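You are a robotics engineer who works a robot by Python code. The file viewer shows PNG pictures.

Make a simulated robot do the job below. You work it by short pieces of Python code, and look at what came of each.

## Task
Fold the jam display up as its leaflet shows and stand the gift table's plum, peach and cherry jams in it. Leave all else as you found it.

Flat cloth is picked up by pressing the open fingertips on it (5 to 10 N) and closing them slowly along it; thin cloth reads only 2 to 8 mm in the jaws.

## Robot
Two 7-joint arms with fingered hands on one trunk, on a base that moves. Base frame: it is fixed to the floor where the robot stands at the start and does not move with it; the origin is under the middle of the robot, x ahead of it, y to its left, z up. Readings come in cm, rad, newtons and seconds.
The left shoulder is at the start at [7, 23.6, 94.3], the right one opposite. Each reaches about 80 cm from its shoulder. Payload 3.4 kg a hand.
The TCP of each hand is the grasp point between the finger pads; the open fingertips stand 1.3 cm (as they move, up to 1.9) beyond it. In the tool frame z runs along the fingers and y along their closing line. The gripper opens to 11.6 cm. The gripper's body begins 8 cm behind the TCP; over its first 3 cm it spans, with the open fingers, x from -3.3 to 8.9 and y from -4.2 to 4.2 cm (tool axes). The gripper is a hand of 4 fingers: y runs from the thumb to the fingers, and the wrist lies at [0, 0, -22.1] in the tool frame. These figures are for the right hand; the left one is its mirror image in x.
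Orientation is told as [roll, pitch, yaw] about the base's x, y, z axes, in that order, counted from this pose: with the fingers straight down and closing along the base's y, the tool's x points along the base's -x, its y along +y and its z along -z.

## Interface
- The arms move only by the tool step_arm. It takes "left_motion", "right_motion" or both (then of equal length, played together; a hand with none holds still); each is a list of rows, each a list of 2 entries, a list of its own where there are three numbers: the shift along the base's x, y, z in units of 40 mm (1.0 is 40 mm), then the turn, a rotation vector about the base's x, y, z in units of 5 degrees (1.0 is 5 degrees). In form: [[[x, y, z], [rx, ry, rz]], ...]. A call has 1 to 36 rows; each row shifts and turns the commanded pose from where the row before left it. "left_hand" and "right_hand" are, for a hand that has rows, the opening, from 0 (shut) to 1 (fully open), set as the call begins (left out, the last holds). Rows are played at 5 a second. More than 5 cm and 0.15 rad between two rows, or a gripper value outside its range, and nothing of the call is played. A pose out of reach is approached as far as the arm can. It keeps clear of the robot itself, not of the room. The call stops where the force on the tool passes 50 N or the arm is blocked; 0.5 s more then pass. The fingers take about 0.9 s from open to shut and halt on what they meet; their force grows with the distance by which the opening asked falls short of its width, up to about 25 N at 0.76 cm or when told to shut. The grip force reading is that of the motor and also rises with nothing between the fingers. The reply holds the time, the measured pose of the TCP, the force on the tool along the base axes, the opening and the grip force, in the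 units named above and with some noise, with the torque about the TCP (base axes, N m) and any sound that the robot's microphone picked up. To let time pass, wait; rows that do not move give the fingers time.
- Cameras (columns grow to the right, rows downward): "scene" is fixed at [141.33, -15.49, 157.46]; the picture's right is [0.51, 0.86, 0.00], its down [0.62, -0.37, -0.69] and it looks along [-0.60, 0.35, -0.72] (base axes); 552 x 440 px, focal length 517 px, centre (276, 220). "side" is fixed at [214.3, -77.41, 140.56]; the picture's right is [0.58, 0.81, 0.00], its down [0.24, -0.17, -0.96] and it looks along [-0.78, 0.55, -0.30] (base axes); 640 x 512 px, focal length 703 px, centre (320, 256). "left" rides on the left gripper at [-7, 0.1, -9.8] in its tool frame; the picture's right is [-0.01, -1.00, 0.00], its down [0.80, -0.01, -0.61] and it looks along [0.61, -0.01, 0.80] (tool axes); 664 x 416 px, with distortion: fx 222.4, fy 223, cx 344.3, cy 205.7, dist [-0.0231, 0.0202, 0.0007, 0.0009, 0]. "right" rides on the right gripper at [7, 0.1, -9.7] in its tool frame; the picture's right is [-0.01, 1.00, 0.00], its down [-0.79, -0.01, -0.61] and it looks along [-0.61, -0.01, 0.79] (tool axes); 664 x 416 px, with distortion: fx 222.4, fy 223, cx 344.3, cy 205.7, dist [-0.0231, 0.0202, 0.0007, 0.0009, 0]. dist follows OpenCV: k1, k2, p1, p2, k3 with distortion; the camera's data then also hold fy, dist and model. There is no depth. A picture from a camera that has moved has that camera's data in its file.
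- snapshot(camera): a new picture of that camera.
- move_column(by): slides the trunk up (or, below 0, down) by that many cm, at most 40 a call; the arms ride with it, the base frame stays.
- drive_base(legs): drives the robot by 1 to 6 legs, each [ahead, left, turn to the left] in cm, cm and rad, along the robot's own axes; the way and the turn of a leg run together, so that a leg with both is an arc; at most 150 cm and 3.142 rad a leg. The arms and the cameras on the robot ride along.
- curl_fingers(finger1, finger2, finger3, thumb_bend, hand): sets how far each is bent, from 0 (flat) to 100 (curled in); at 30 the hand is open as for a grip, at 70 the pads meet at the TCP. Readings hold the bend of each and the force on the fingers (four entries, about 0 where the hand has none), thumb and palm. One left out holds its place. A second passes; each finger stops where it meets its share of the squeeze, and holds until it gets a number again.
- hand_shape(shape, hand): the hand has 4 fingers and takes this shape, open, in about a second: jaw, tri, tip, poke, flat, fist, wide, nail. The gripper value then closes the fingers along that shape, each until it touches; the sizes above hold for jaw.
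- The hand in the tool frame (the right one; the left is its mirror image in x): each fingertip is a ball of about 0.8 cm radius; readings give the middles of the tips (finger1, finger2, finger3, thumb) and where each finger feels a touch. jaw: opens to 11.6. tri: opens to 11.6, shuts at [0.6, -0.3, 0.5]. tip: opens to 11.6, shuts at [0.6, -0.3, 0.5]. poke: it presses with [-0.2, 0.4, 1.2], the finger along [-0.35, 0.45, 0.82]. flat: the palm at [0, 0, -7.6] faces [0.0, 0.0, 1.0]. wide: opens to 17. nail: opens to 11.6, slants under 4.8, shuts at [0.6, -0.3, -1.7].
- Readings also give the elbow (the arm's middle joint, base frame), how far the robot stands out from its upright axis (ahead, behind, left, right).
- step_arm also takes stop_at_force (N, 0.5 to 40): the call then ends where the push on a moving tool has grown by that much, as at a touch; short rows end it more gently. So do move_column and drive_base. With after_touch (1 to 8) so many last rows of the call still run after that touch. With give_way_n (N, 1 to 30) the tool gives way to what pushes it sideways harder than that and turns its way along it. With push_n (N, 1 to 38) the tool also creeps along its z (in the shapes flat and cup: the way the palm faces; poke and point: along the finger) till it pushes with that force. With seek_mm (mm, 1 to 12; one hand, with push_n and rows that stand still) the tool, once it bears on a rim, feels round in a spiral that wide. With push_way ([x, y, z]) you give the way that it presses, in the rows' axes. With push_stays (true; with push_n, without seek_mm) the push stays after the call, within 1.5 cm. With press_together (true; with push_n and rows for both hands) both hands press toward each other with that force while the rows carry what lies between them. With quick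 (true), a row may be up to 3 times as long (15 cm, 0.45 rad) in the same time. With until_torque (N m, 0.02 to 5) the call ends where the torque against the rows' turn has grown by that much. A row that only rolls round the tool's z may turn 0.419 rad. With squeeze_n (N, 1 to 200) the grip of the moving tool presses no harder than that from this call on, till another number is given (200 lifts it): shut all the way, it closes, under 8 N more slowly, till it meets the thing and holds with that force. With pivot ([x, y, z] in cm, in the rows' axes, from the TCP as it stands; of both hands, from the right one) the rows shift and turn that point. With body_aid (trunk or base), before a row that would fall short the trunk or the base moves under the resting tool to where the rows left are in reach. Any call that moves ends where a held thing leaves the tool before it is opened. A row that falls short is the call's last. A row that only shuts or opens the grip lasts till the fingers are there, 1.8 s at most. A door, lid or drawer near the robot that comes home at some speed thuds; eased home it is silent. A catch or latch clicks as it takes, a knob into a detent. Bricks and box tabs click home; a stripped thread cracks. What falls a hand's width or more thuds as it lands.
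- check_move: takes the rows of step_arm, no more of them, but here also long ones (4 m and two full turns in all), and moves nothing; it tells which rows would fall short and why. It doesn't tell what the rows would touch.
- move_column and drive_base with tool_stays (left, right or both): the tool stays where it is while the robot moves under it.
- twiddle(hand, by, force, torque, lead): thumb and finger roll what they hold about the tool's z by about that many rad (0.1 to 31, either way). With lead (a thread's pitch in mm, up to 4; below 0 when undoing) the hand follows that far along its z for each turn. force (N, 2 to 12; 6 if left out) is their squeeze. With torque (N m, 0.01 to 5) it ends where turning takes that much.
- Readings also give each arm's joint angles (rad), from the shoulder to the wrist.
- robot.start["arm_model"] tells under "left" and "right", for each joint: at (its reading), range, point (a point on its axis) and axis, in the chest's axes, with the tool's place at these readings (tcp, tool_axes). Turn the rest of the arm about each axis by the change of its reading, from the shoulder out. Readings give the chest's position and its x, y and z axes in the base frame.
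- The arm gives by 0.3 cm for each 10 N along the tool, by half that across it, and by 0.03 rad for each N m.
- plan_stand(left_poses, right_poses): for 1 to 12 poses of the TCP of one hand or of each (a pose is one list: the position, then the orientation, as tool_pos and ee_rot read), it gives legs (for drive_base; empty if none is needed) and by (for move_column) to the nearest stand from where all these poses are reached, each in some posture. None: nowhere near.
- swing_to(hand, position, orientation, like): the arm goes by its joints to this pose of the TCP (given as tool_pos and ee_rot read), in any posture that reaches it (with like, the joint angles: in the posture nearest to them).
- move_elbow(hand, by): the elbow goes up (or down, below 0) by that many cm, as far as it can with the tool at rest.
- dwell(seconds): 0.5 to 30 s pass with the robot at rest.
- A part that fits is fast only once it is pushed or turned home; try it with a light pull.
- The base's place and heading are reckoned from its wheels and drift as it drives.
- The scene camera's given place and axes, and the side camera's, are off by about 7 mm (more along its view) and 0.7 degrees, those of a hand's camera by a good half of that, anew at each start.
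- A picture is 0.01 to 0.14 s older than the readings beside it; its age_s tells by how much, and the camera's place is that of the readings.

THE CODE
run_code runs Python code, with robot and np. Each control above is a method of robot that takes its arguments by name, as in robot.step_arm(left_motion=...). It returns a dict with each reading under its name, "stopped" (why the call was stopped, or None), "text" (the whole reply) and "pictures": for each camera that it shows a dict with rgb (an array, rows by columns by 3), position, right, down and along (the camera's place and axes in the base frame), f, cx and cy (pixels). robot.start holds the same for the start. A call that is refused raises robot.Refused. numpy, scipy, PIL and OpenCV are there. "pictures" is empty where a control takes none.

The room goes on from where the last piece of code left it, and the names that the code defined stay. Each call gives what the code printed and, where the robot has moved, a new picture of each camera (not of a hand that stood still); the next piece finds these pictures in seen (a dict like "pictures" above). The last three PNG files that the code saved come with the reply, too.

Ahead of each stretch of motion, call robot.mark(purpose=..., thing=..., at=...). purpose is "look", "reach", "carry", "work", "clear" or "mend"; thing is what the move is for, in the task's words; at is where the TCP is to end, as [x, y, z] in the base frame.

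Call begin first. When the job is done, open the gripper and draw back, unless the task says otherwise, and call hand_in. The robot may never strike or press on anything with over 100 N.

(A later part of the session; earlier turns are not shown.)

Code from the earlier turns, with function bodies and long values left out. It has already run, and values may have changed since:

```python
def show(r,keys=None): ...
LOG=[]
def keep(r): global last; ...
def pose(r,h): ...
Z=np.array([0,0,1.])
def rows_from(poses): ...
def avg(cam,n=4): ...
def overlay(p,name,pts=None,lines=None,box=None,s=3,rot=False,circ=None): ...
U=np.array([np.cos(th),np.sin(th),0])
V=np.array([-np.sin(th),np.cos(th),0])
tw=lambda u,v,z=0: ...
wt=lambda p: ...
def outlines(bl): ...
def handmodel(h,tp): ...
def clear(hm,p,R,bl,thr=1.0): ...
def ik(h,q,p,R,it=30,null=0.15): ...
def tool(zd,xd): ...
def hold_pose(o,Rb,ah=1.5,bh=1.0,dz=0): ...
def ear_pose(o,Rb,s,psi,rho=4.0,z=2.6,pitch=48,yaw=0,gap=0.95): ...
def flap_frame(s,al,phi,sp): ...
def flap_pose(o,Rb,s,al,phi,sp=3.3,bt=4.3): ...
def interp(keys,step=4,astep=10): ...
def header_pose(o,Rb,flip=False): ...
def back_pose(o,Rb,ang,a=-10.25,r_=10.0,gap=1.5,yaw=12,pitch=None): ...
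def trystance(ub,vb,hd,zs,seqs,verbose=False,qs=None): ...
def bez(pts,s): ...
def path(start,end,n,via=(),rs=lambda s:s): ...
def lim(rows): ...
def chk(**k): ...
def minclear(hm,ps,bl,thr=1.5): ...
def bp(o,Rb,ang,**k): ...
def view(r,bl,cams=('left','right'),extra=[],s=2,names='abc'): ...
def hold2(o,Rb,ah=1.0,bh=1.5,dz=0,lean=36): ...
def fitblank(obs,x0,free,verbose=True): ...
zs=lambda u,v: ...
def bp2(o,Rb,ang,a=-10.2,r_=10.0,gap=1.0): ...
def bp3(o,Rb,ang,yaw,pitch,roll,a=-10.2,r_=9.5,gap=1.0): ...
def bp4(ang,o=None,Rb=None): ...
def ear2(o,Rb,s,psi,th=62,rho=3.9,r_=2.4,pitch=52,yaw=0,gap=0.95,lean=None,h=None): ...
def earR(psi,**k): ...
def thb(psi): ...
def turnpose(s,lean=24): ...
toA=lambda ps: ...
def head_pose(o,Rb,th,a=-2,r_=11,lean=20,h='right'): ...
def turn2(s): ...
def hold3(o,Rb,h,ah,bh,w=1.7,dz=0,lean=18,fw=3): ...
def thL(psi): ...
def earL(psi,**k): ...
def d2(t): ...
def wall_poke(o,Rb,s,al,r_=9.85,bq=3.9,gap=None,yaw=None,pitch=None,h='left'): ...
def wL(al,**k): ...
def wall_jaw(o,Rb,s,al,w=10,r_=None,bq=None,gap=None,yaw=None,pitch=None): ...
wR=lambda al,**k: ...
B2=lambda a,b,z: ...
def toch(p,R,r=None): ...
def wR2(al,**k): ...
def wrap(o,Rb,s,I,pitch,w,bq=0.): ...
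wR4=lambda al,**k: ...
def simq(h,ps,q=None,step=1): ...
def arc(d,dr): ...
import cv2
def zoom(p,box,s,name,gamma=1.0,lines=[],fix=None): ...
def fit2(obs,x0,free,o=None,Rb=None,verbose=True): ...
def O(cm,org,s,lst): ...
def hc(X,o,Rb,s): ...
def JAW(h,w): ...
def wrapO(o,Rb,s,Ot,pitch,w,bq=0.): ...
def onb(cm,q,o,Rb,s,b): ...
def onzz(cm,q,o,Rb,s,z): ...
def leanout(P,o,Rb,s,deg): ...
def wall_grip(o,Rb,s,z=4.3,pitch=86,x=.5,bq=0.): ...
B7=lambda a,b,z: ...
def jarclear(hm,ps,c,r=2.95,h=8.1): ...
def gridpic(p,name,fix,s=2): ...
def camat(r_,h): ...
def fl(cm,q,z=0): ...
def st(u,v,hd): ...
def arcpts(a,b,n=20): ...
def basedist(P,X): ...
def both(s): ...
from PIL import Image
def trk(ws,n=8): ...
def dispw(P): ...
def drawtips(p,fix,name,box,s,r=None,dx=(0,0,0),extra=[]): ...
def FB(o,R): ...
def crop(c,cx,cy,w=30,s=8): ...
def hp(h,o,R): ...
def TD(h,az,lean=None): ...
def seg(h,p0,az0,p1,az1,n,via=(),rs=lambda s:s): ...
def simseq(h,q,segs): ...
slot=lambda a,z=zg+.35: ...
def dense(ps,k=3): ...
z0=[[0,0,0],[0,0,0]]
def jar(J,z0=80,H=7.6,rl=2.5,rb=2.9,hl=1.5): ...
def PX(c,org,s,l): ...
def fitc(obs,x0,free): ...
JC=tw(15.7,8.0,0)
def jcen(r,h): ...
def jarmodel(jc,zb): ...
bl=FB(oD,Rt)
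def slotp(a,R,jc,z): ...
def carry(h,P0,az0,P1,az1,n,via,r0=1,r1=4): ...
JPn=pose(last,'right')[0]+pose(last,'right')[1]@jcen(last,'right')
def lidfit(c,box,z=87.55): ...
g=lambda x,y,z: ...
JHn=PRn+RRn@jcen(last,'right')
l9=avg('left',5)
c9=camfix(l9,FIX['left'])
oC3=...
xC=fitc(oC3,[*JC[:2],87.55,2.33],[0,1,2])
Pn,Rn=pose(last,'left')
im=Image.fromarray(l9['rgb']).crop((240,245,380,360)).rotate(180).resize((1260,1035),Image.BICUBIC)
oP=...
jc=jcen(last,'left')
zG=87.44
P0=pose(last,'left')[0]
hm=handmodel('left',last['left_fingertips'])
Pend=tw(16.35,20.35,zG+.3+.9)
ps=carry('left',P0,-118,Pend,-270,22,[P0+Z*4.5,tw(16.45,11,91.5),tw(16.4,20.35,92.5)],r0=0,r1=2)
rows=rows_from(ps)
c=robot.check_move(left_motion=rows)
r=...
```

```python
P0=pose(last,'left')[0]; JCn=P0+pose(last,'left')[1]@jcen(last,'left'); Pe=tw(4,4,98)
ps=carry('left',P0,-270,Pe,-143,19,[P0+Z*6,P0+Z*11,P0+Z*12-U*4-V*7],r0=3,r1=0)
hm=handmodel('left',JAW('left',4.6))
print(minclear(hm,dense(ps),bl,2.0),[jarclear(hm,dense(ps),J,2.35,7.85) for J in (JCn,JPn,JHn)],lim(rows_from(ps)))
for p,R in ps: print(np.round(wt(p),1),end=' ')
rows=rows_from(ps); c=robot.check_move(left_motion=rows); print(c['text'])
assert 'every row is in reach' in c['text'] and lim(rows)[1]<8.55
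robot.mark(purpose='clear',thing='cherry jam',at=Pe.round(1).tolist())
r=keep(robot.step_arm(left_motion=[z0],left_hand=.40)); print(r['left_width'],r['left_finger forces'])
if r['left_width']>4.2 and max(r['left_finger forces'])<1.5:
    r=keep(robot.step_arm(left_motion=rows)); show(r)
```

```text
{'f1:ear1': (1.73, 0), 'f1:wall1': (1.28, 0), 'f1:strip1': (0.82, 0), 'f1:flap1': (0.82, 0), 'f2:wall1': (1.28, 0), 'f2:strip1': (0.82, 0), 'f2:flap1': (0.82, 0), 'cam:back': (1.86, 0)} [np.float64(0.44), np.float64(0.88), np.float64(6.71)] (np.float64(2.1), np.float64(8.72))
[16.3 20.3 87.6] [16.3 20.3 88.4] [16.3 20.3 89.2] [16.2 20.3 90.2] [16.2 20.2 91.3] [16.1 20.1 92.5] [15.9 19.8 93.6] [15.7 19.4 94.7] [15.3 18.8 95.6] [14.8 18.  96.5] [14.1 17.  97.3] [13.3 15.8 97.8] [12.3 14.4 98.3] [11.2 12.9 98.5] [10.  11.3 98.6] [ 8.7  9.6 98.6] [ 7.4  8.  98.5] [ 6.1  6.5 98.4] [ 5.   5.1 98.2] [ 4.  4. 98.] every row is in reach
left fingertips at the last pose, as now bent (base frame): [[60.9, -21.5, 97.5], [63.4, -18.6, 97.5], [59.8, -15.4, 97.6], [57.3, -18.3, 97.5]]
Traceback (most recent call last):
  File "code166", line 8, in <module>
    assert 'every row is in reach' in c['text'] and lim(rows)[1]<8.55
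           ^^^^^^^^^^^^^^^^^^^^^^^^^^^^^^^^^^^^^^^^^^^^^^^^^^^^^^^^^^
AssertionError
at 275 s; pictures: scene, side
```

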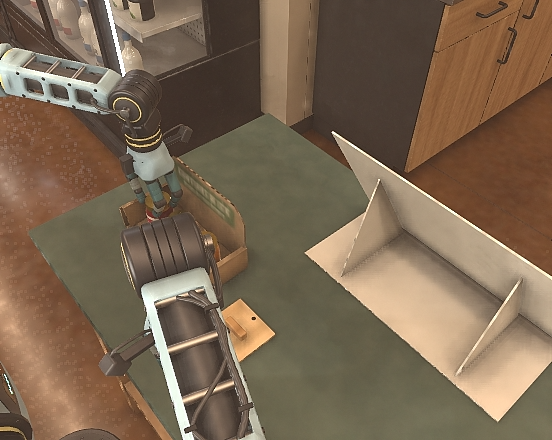

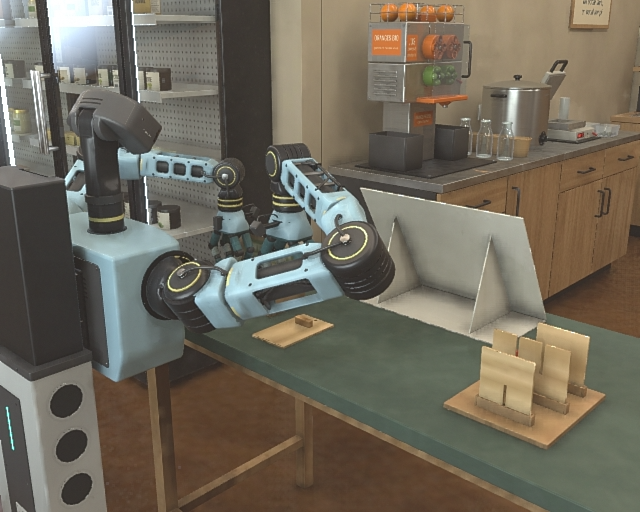

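```python
ps=carry('left',P0,-270,Pe,-143,20,[P0+Z*6,P0+Z*11,P0+Z*12-U*4-V*7],r0=3,r1=0)
print(minclear(hm,dense(ps),bl,1.5),[jarclear(hm,dense(ps),J,2.35,7.85) for J in (JCn,JPn,JHn)],lim(rows_from(ps)))
rows=rows_from(ps); c=robot.check_move(left_motion=rows)
assert 'every row is in reach' in c['text'] and lim(rows)[1]<8.55
robot.mark(purpose='clear',thing='cherry jam',at=Pe.round(1).tolist())
r=keep(robot.step_arm(left_motion=[z0],left_hand=.40)); print(r['left_width'],r['left_finger forces'])
if r['left_width']>4.2 and max(r['left_finger forces'])<1.5:
    r=keep(robot.step_arm(left_motion=rows)); show(r)
```

```text
{'f1:wall1': (1.28, 0), 'f1:strip1': (0.82, 0), 'f1:flap1': (0.82, 0), 'f2:wall1': (1.28, 0), 'f2:strip1': (0.82, 0), 'f2:flap1': (0.82, 0)} [np.float64(0.44), np.float64(0.88), np.float64(6.71)] (np.float64(2.0), np.float64(8.22))
4.71 [0.0, 0.0, 0.0, 0.0, 0.0, 0.0]
t 281.0 stopped None
left [ 60.46 -18.38  97.98] rot [  -0.2    0.4 -132.1] F [0.1, 0.6, 0.4] w 4.71 ff 0.0 jaw q [-0.17  1.85  0.82  2.21 -0.94  1.86  1.55] elb [ 43.57 -41.53 109.65]
right [108.8  -10.32  96.83] rot [  0.1  -0.2 100.6] F [-0.8, 0.2, -0.4] w 4.74 ff 0.1 jaw q [ 2.16  1.11 -1.49  2.25  2.18 -1.85 -0.35] elb [136.98 -17.77 108.89]
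base [93.37, -43.98, 1.743] chest [93.72, -43.94, 100.45]
  | left joints allow a turn about the tool's z of: [4.538, -1.92]
at 281 s; pictures: scene, left, side
```

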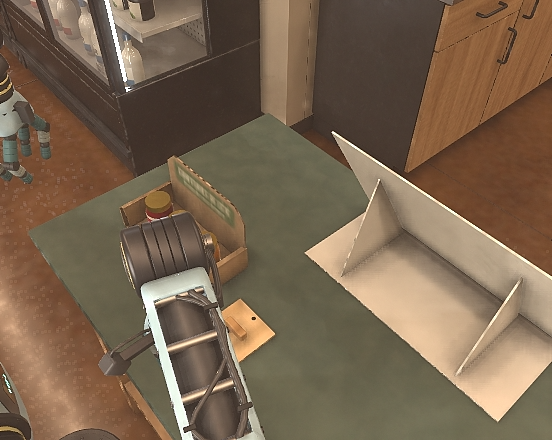

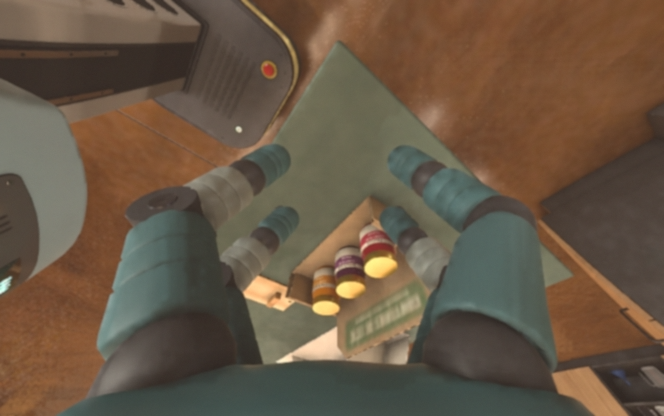

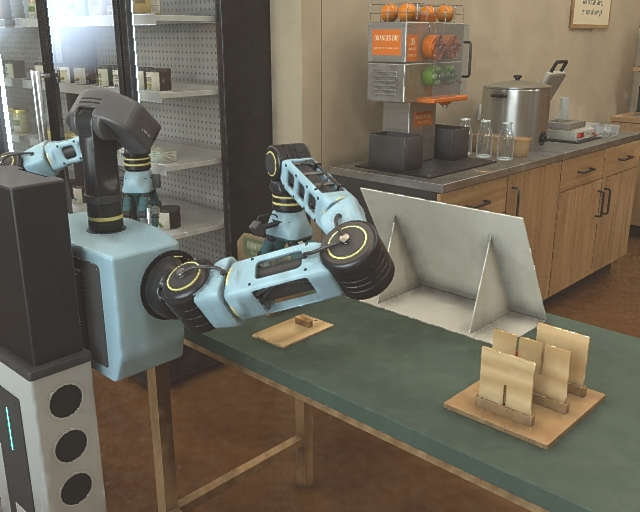

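```python
Fz={c:avg(c,6) for c in ('scene','side','left','right')}
a=Image.fromarray(Fz['left']['rgb']).crop((270,180,450,370)).rotate(180).resize((900,950),Image.LANCZOS)
b=Image.fromarray(Fz['right']['rgb']).crop((484,170,664,360)).rotate(180).resize((900,950),Image.LANCZOS)
Image.fromarray(np.hstack([np.array(a),np.array(b)])).save('a.png')
s0=np.array(Image.open('pics/000_scene.png').convert('RGB')); d0=np.array(Image.open('pics/000_side.png').convert('RGB'))
Image.fromarray(np.hstack([s0,Fz['scene']['rgb']])).resize((1656,660),Image.LANCZOS).save('b.png')
Image.fromarray(np.hstack([d0,Fz['side']['rgb']])).resize((1664,666),Image.LANCZOS).save('c.png')
for nm,(i0,i1),box in [('board',(d0,Fz['side']['rgb']),(250,318,305,350)),('rack',(d0,Fz['side']['rgb']),(440,320,610,450)),('leaflet',(s0,Fz['scene']['rgb']),(300,125,552,425))]:
    g0,g1=[cv2.cvtColor(i[box[1]:box[3],box[0]:box[2]],cv2.COLOR_RGB2GRAY).astype(np.float32) for i in (i0,i1)]
    print(nm,'shift px',np.round(cv2.phaseCorrelate(g0,g1)[0],2),'mean diff %.1f'%np.abs(g0-g1).mean())
print([l for x in LOG[-16:] for l in x['text'].split('\n') if 'heard' in l])
```

```text
board shift px [0.07 0.03] mean diff 23.8
rack shift px [-0.    0.51] mean diff 3.7
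leaflet shift px [0.03 0.02] mean diff 12.3
[]
at 281 s; pictures: a.png, b.png, c.png
```

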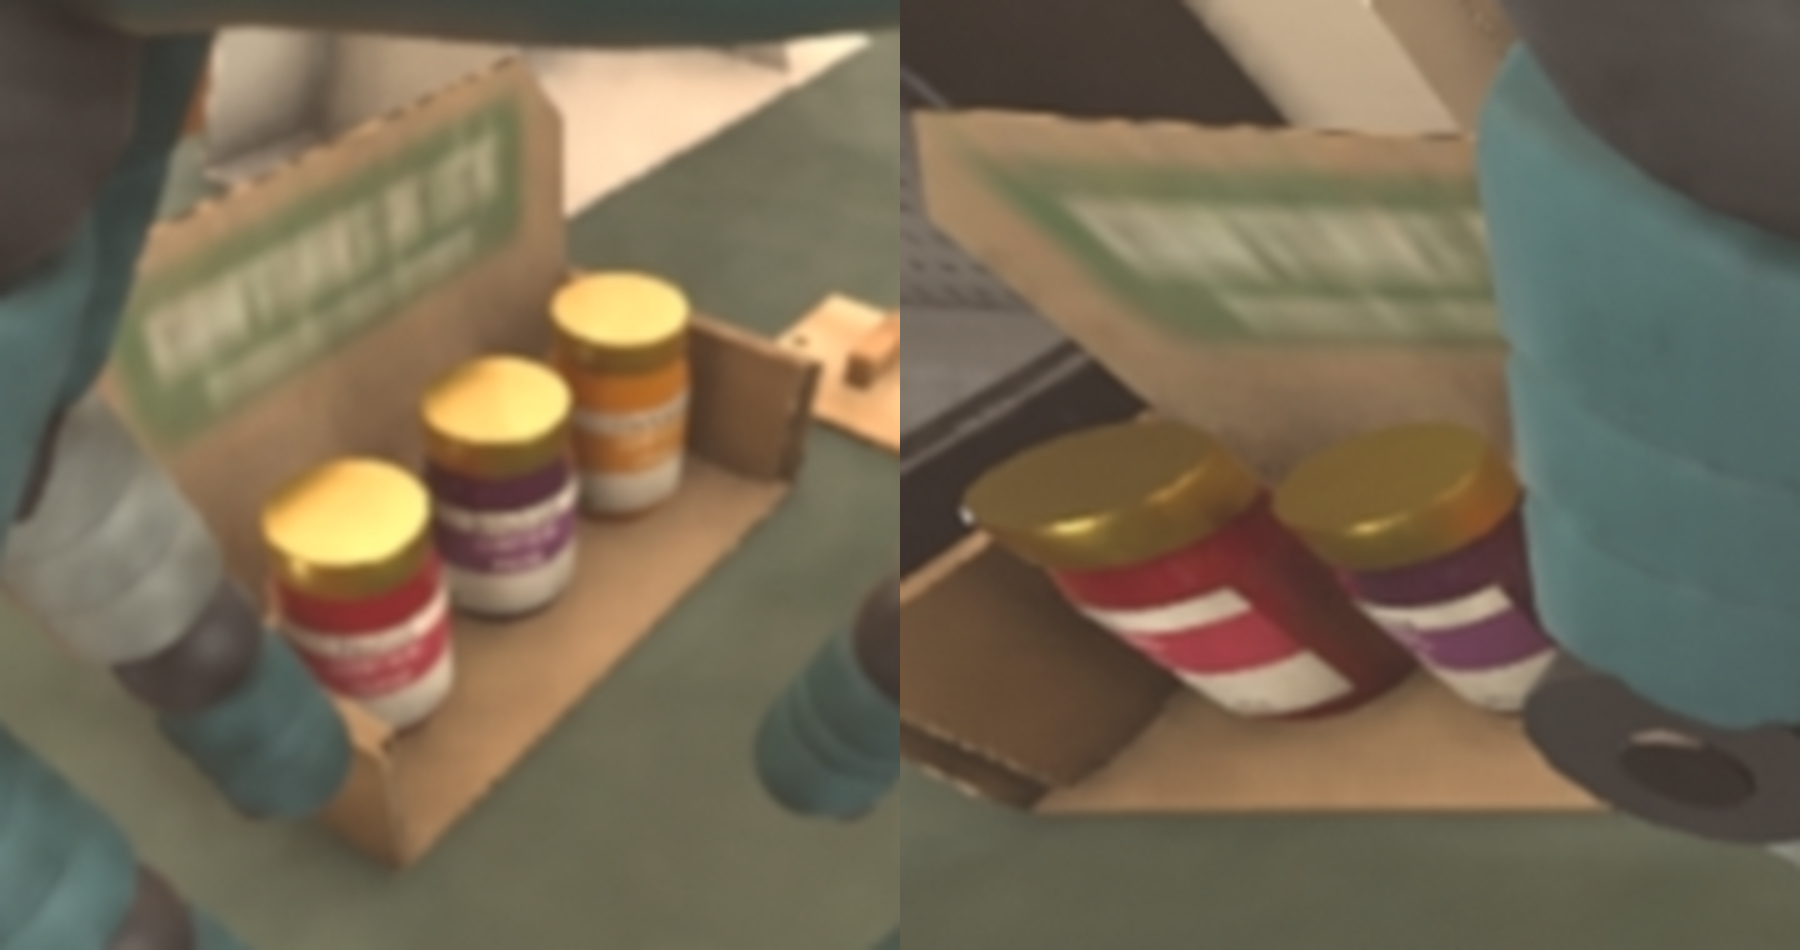

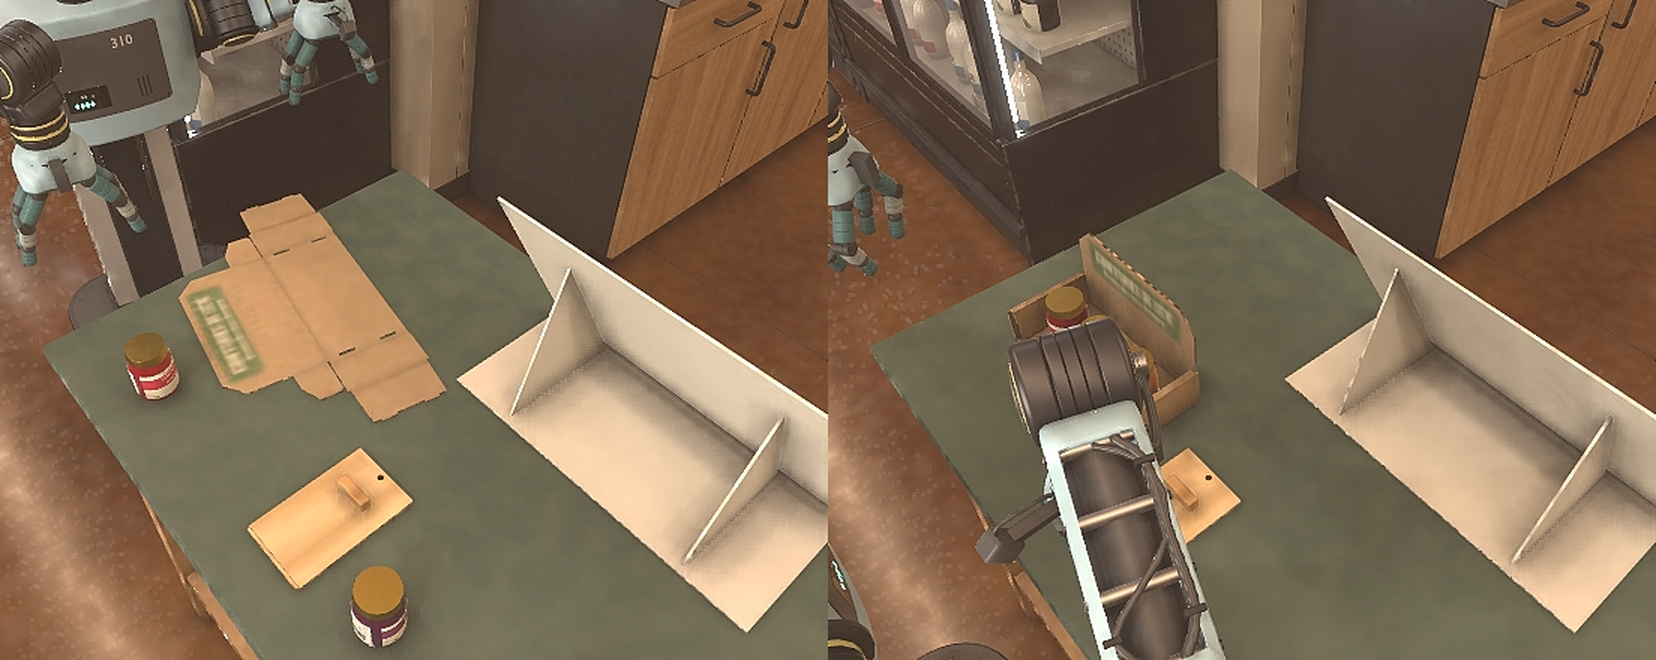

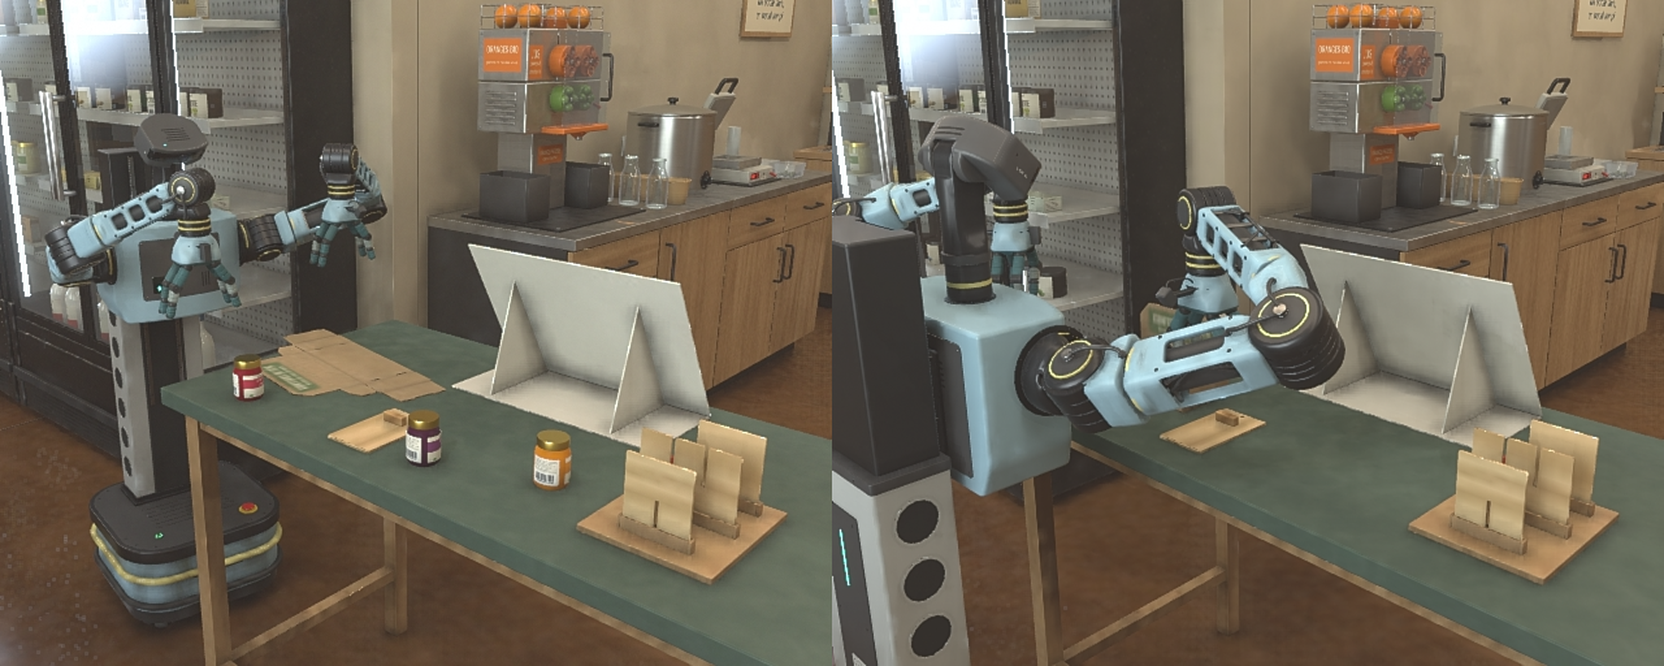

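Request:
hand_in()

```text
Handed in.
```

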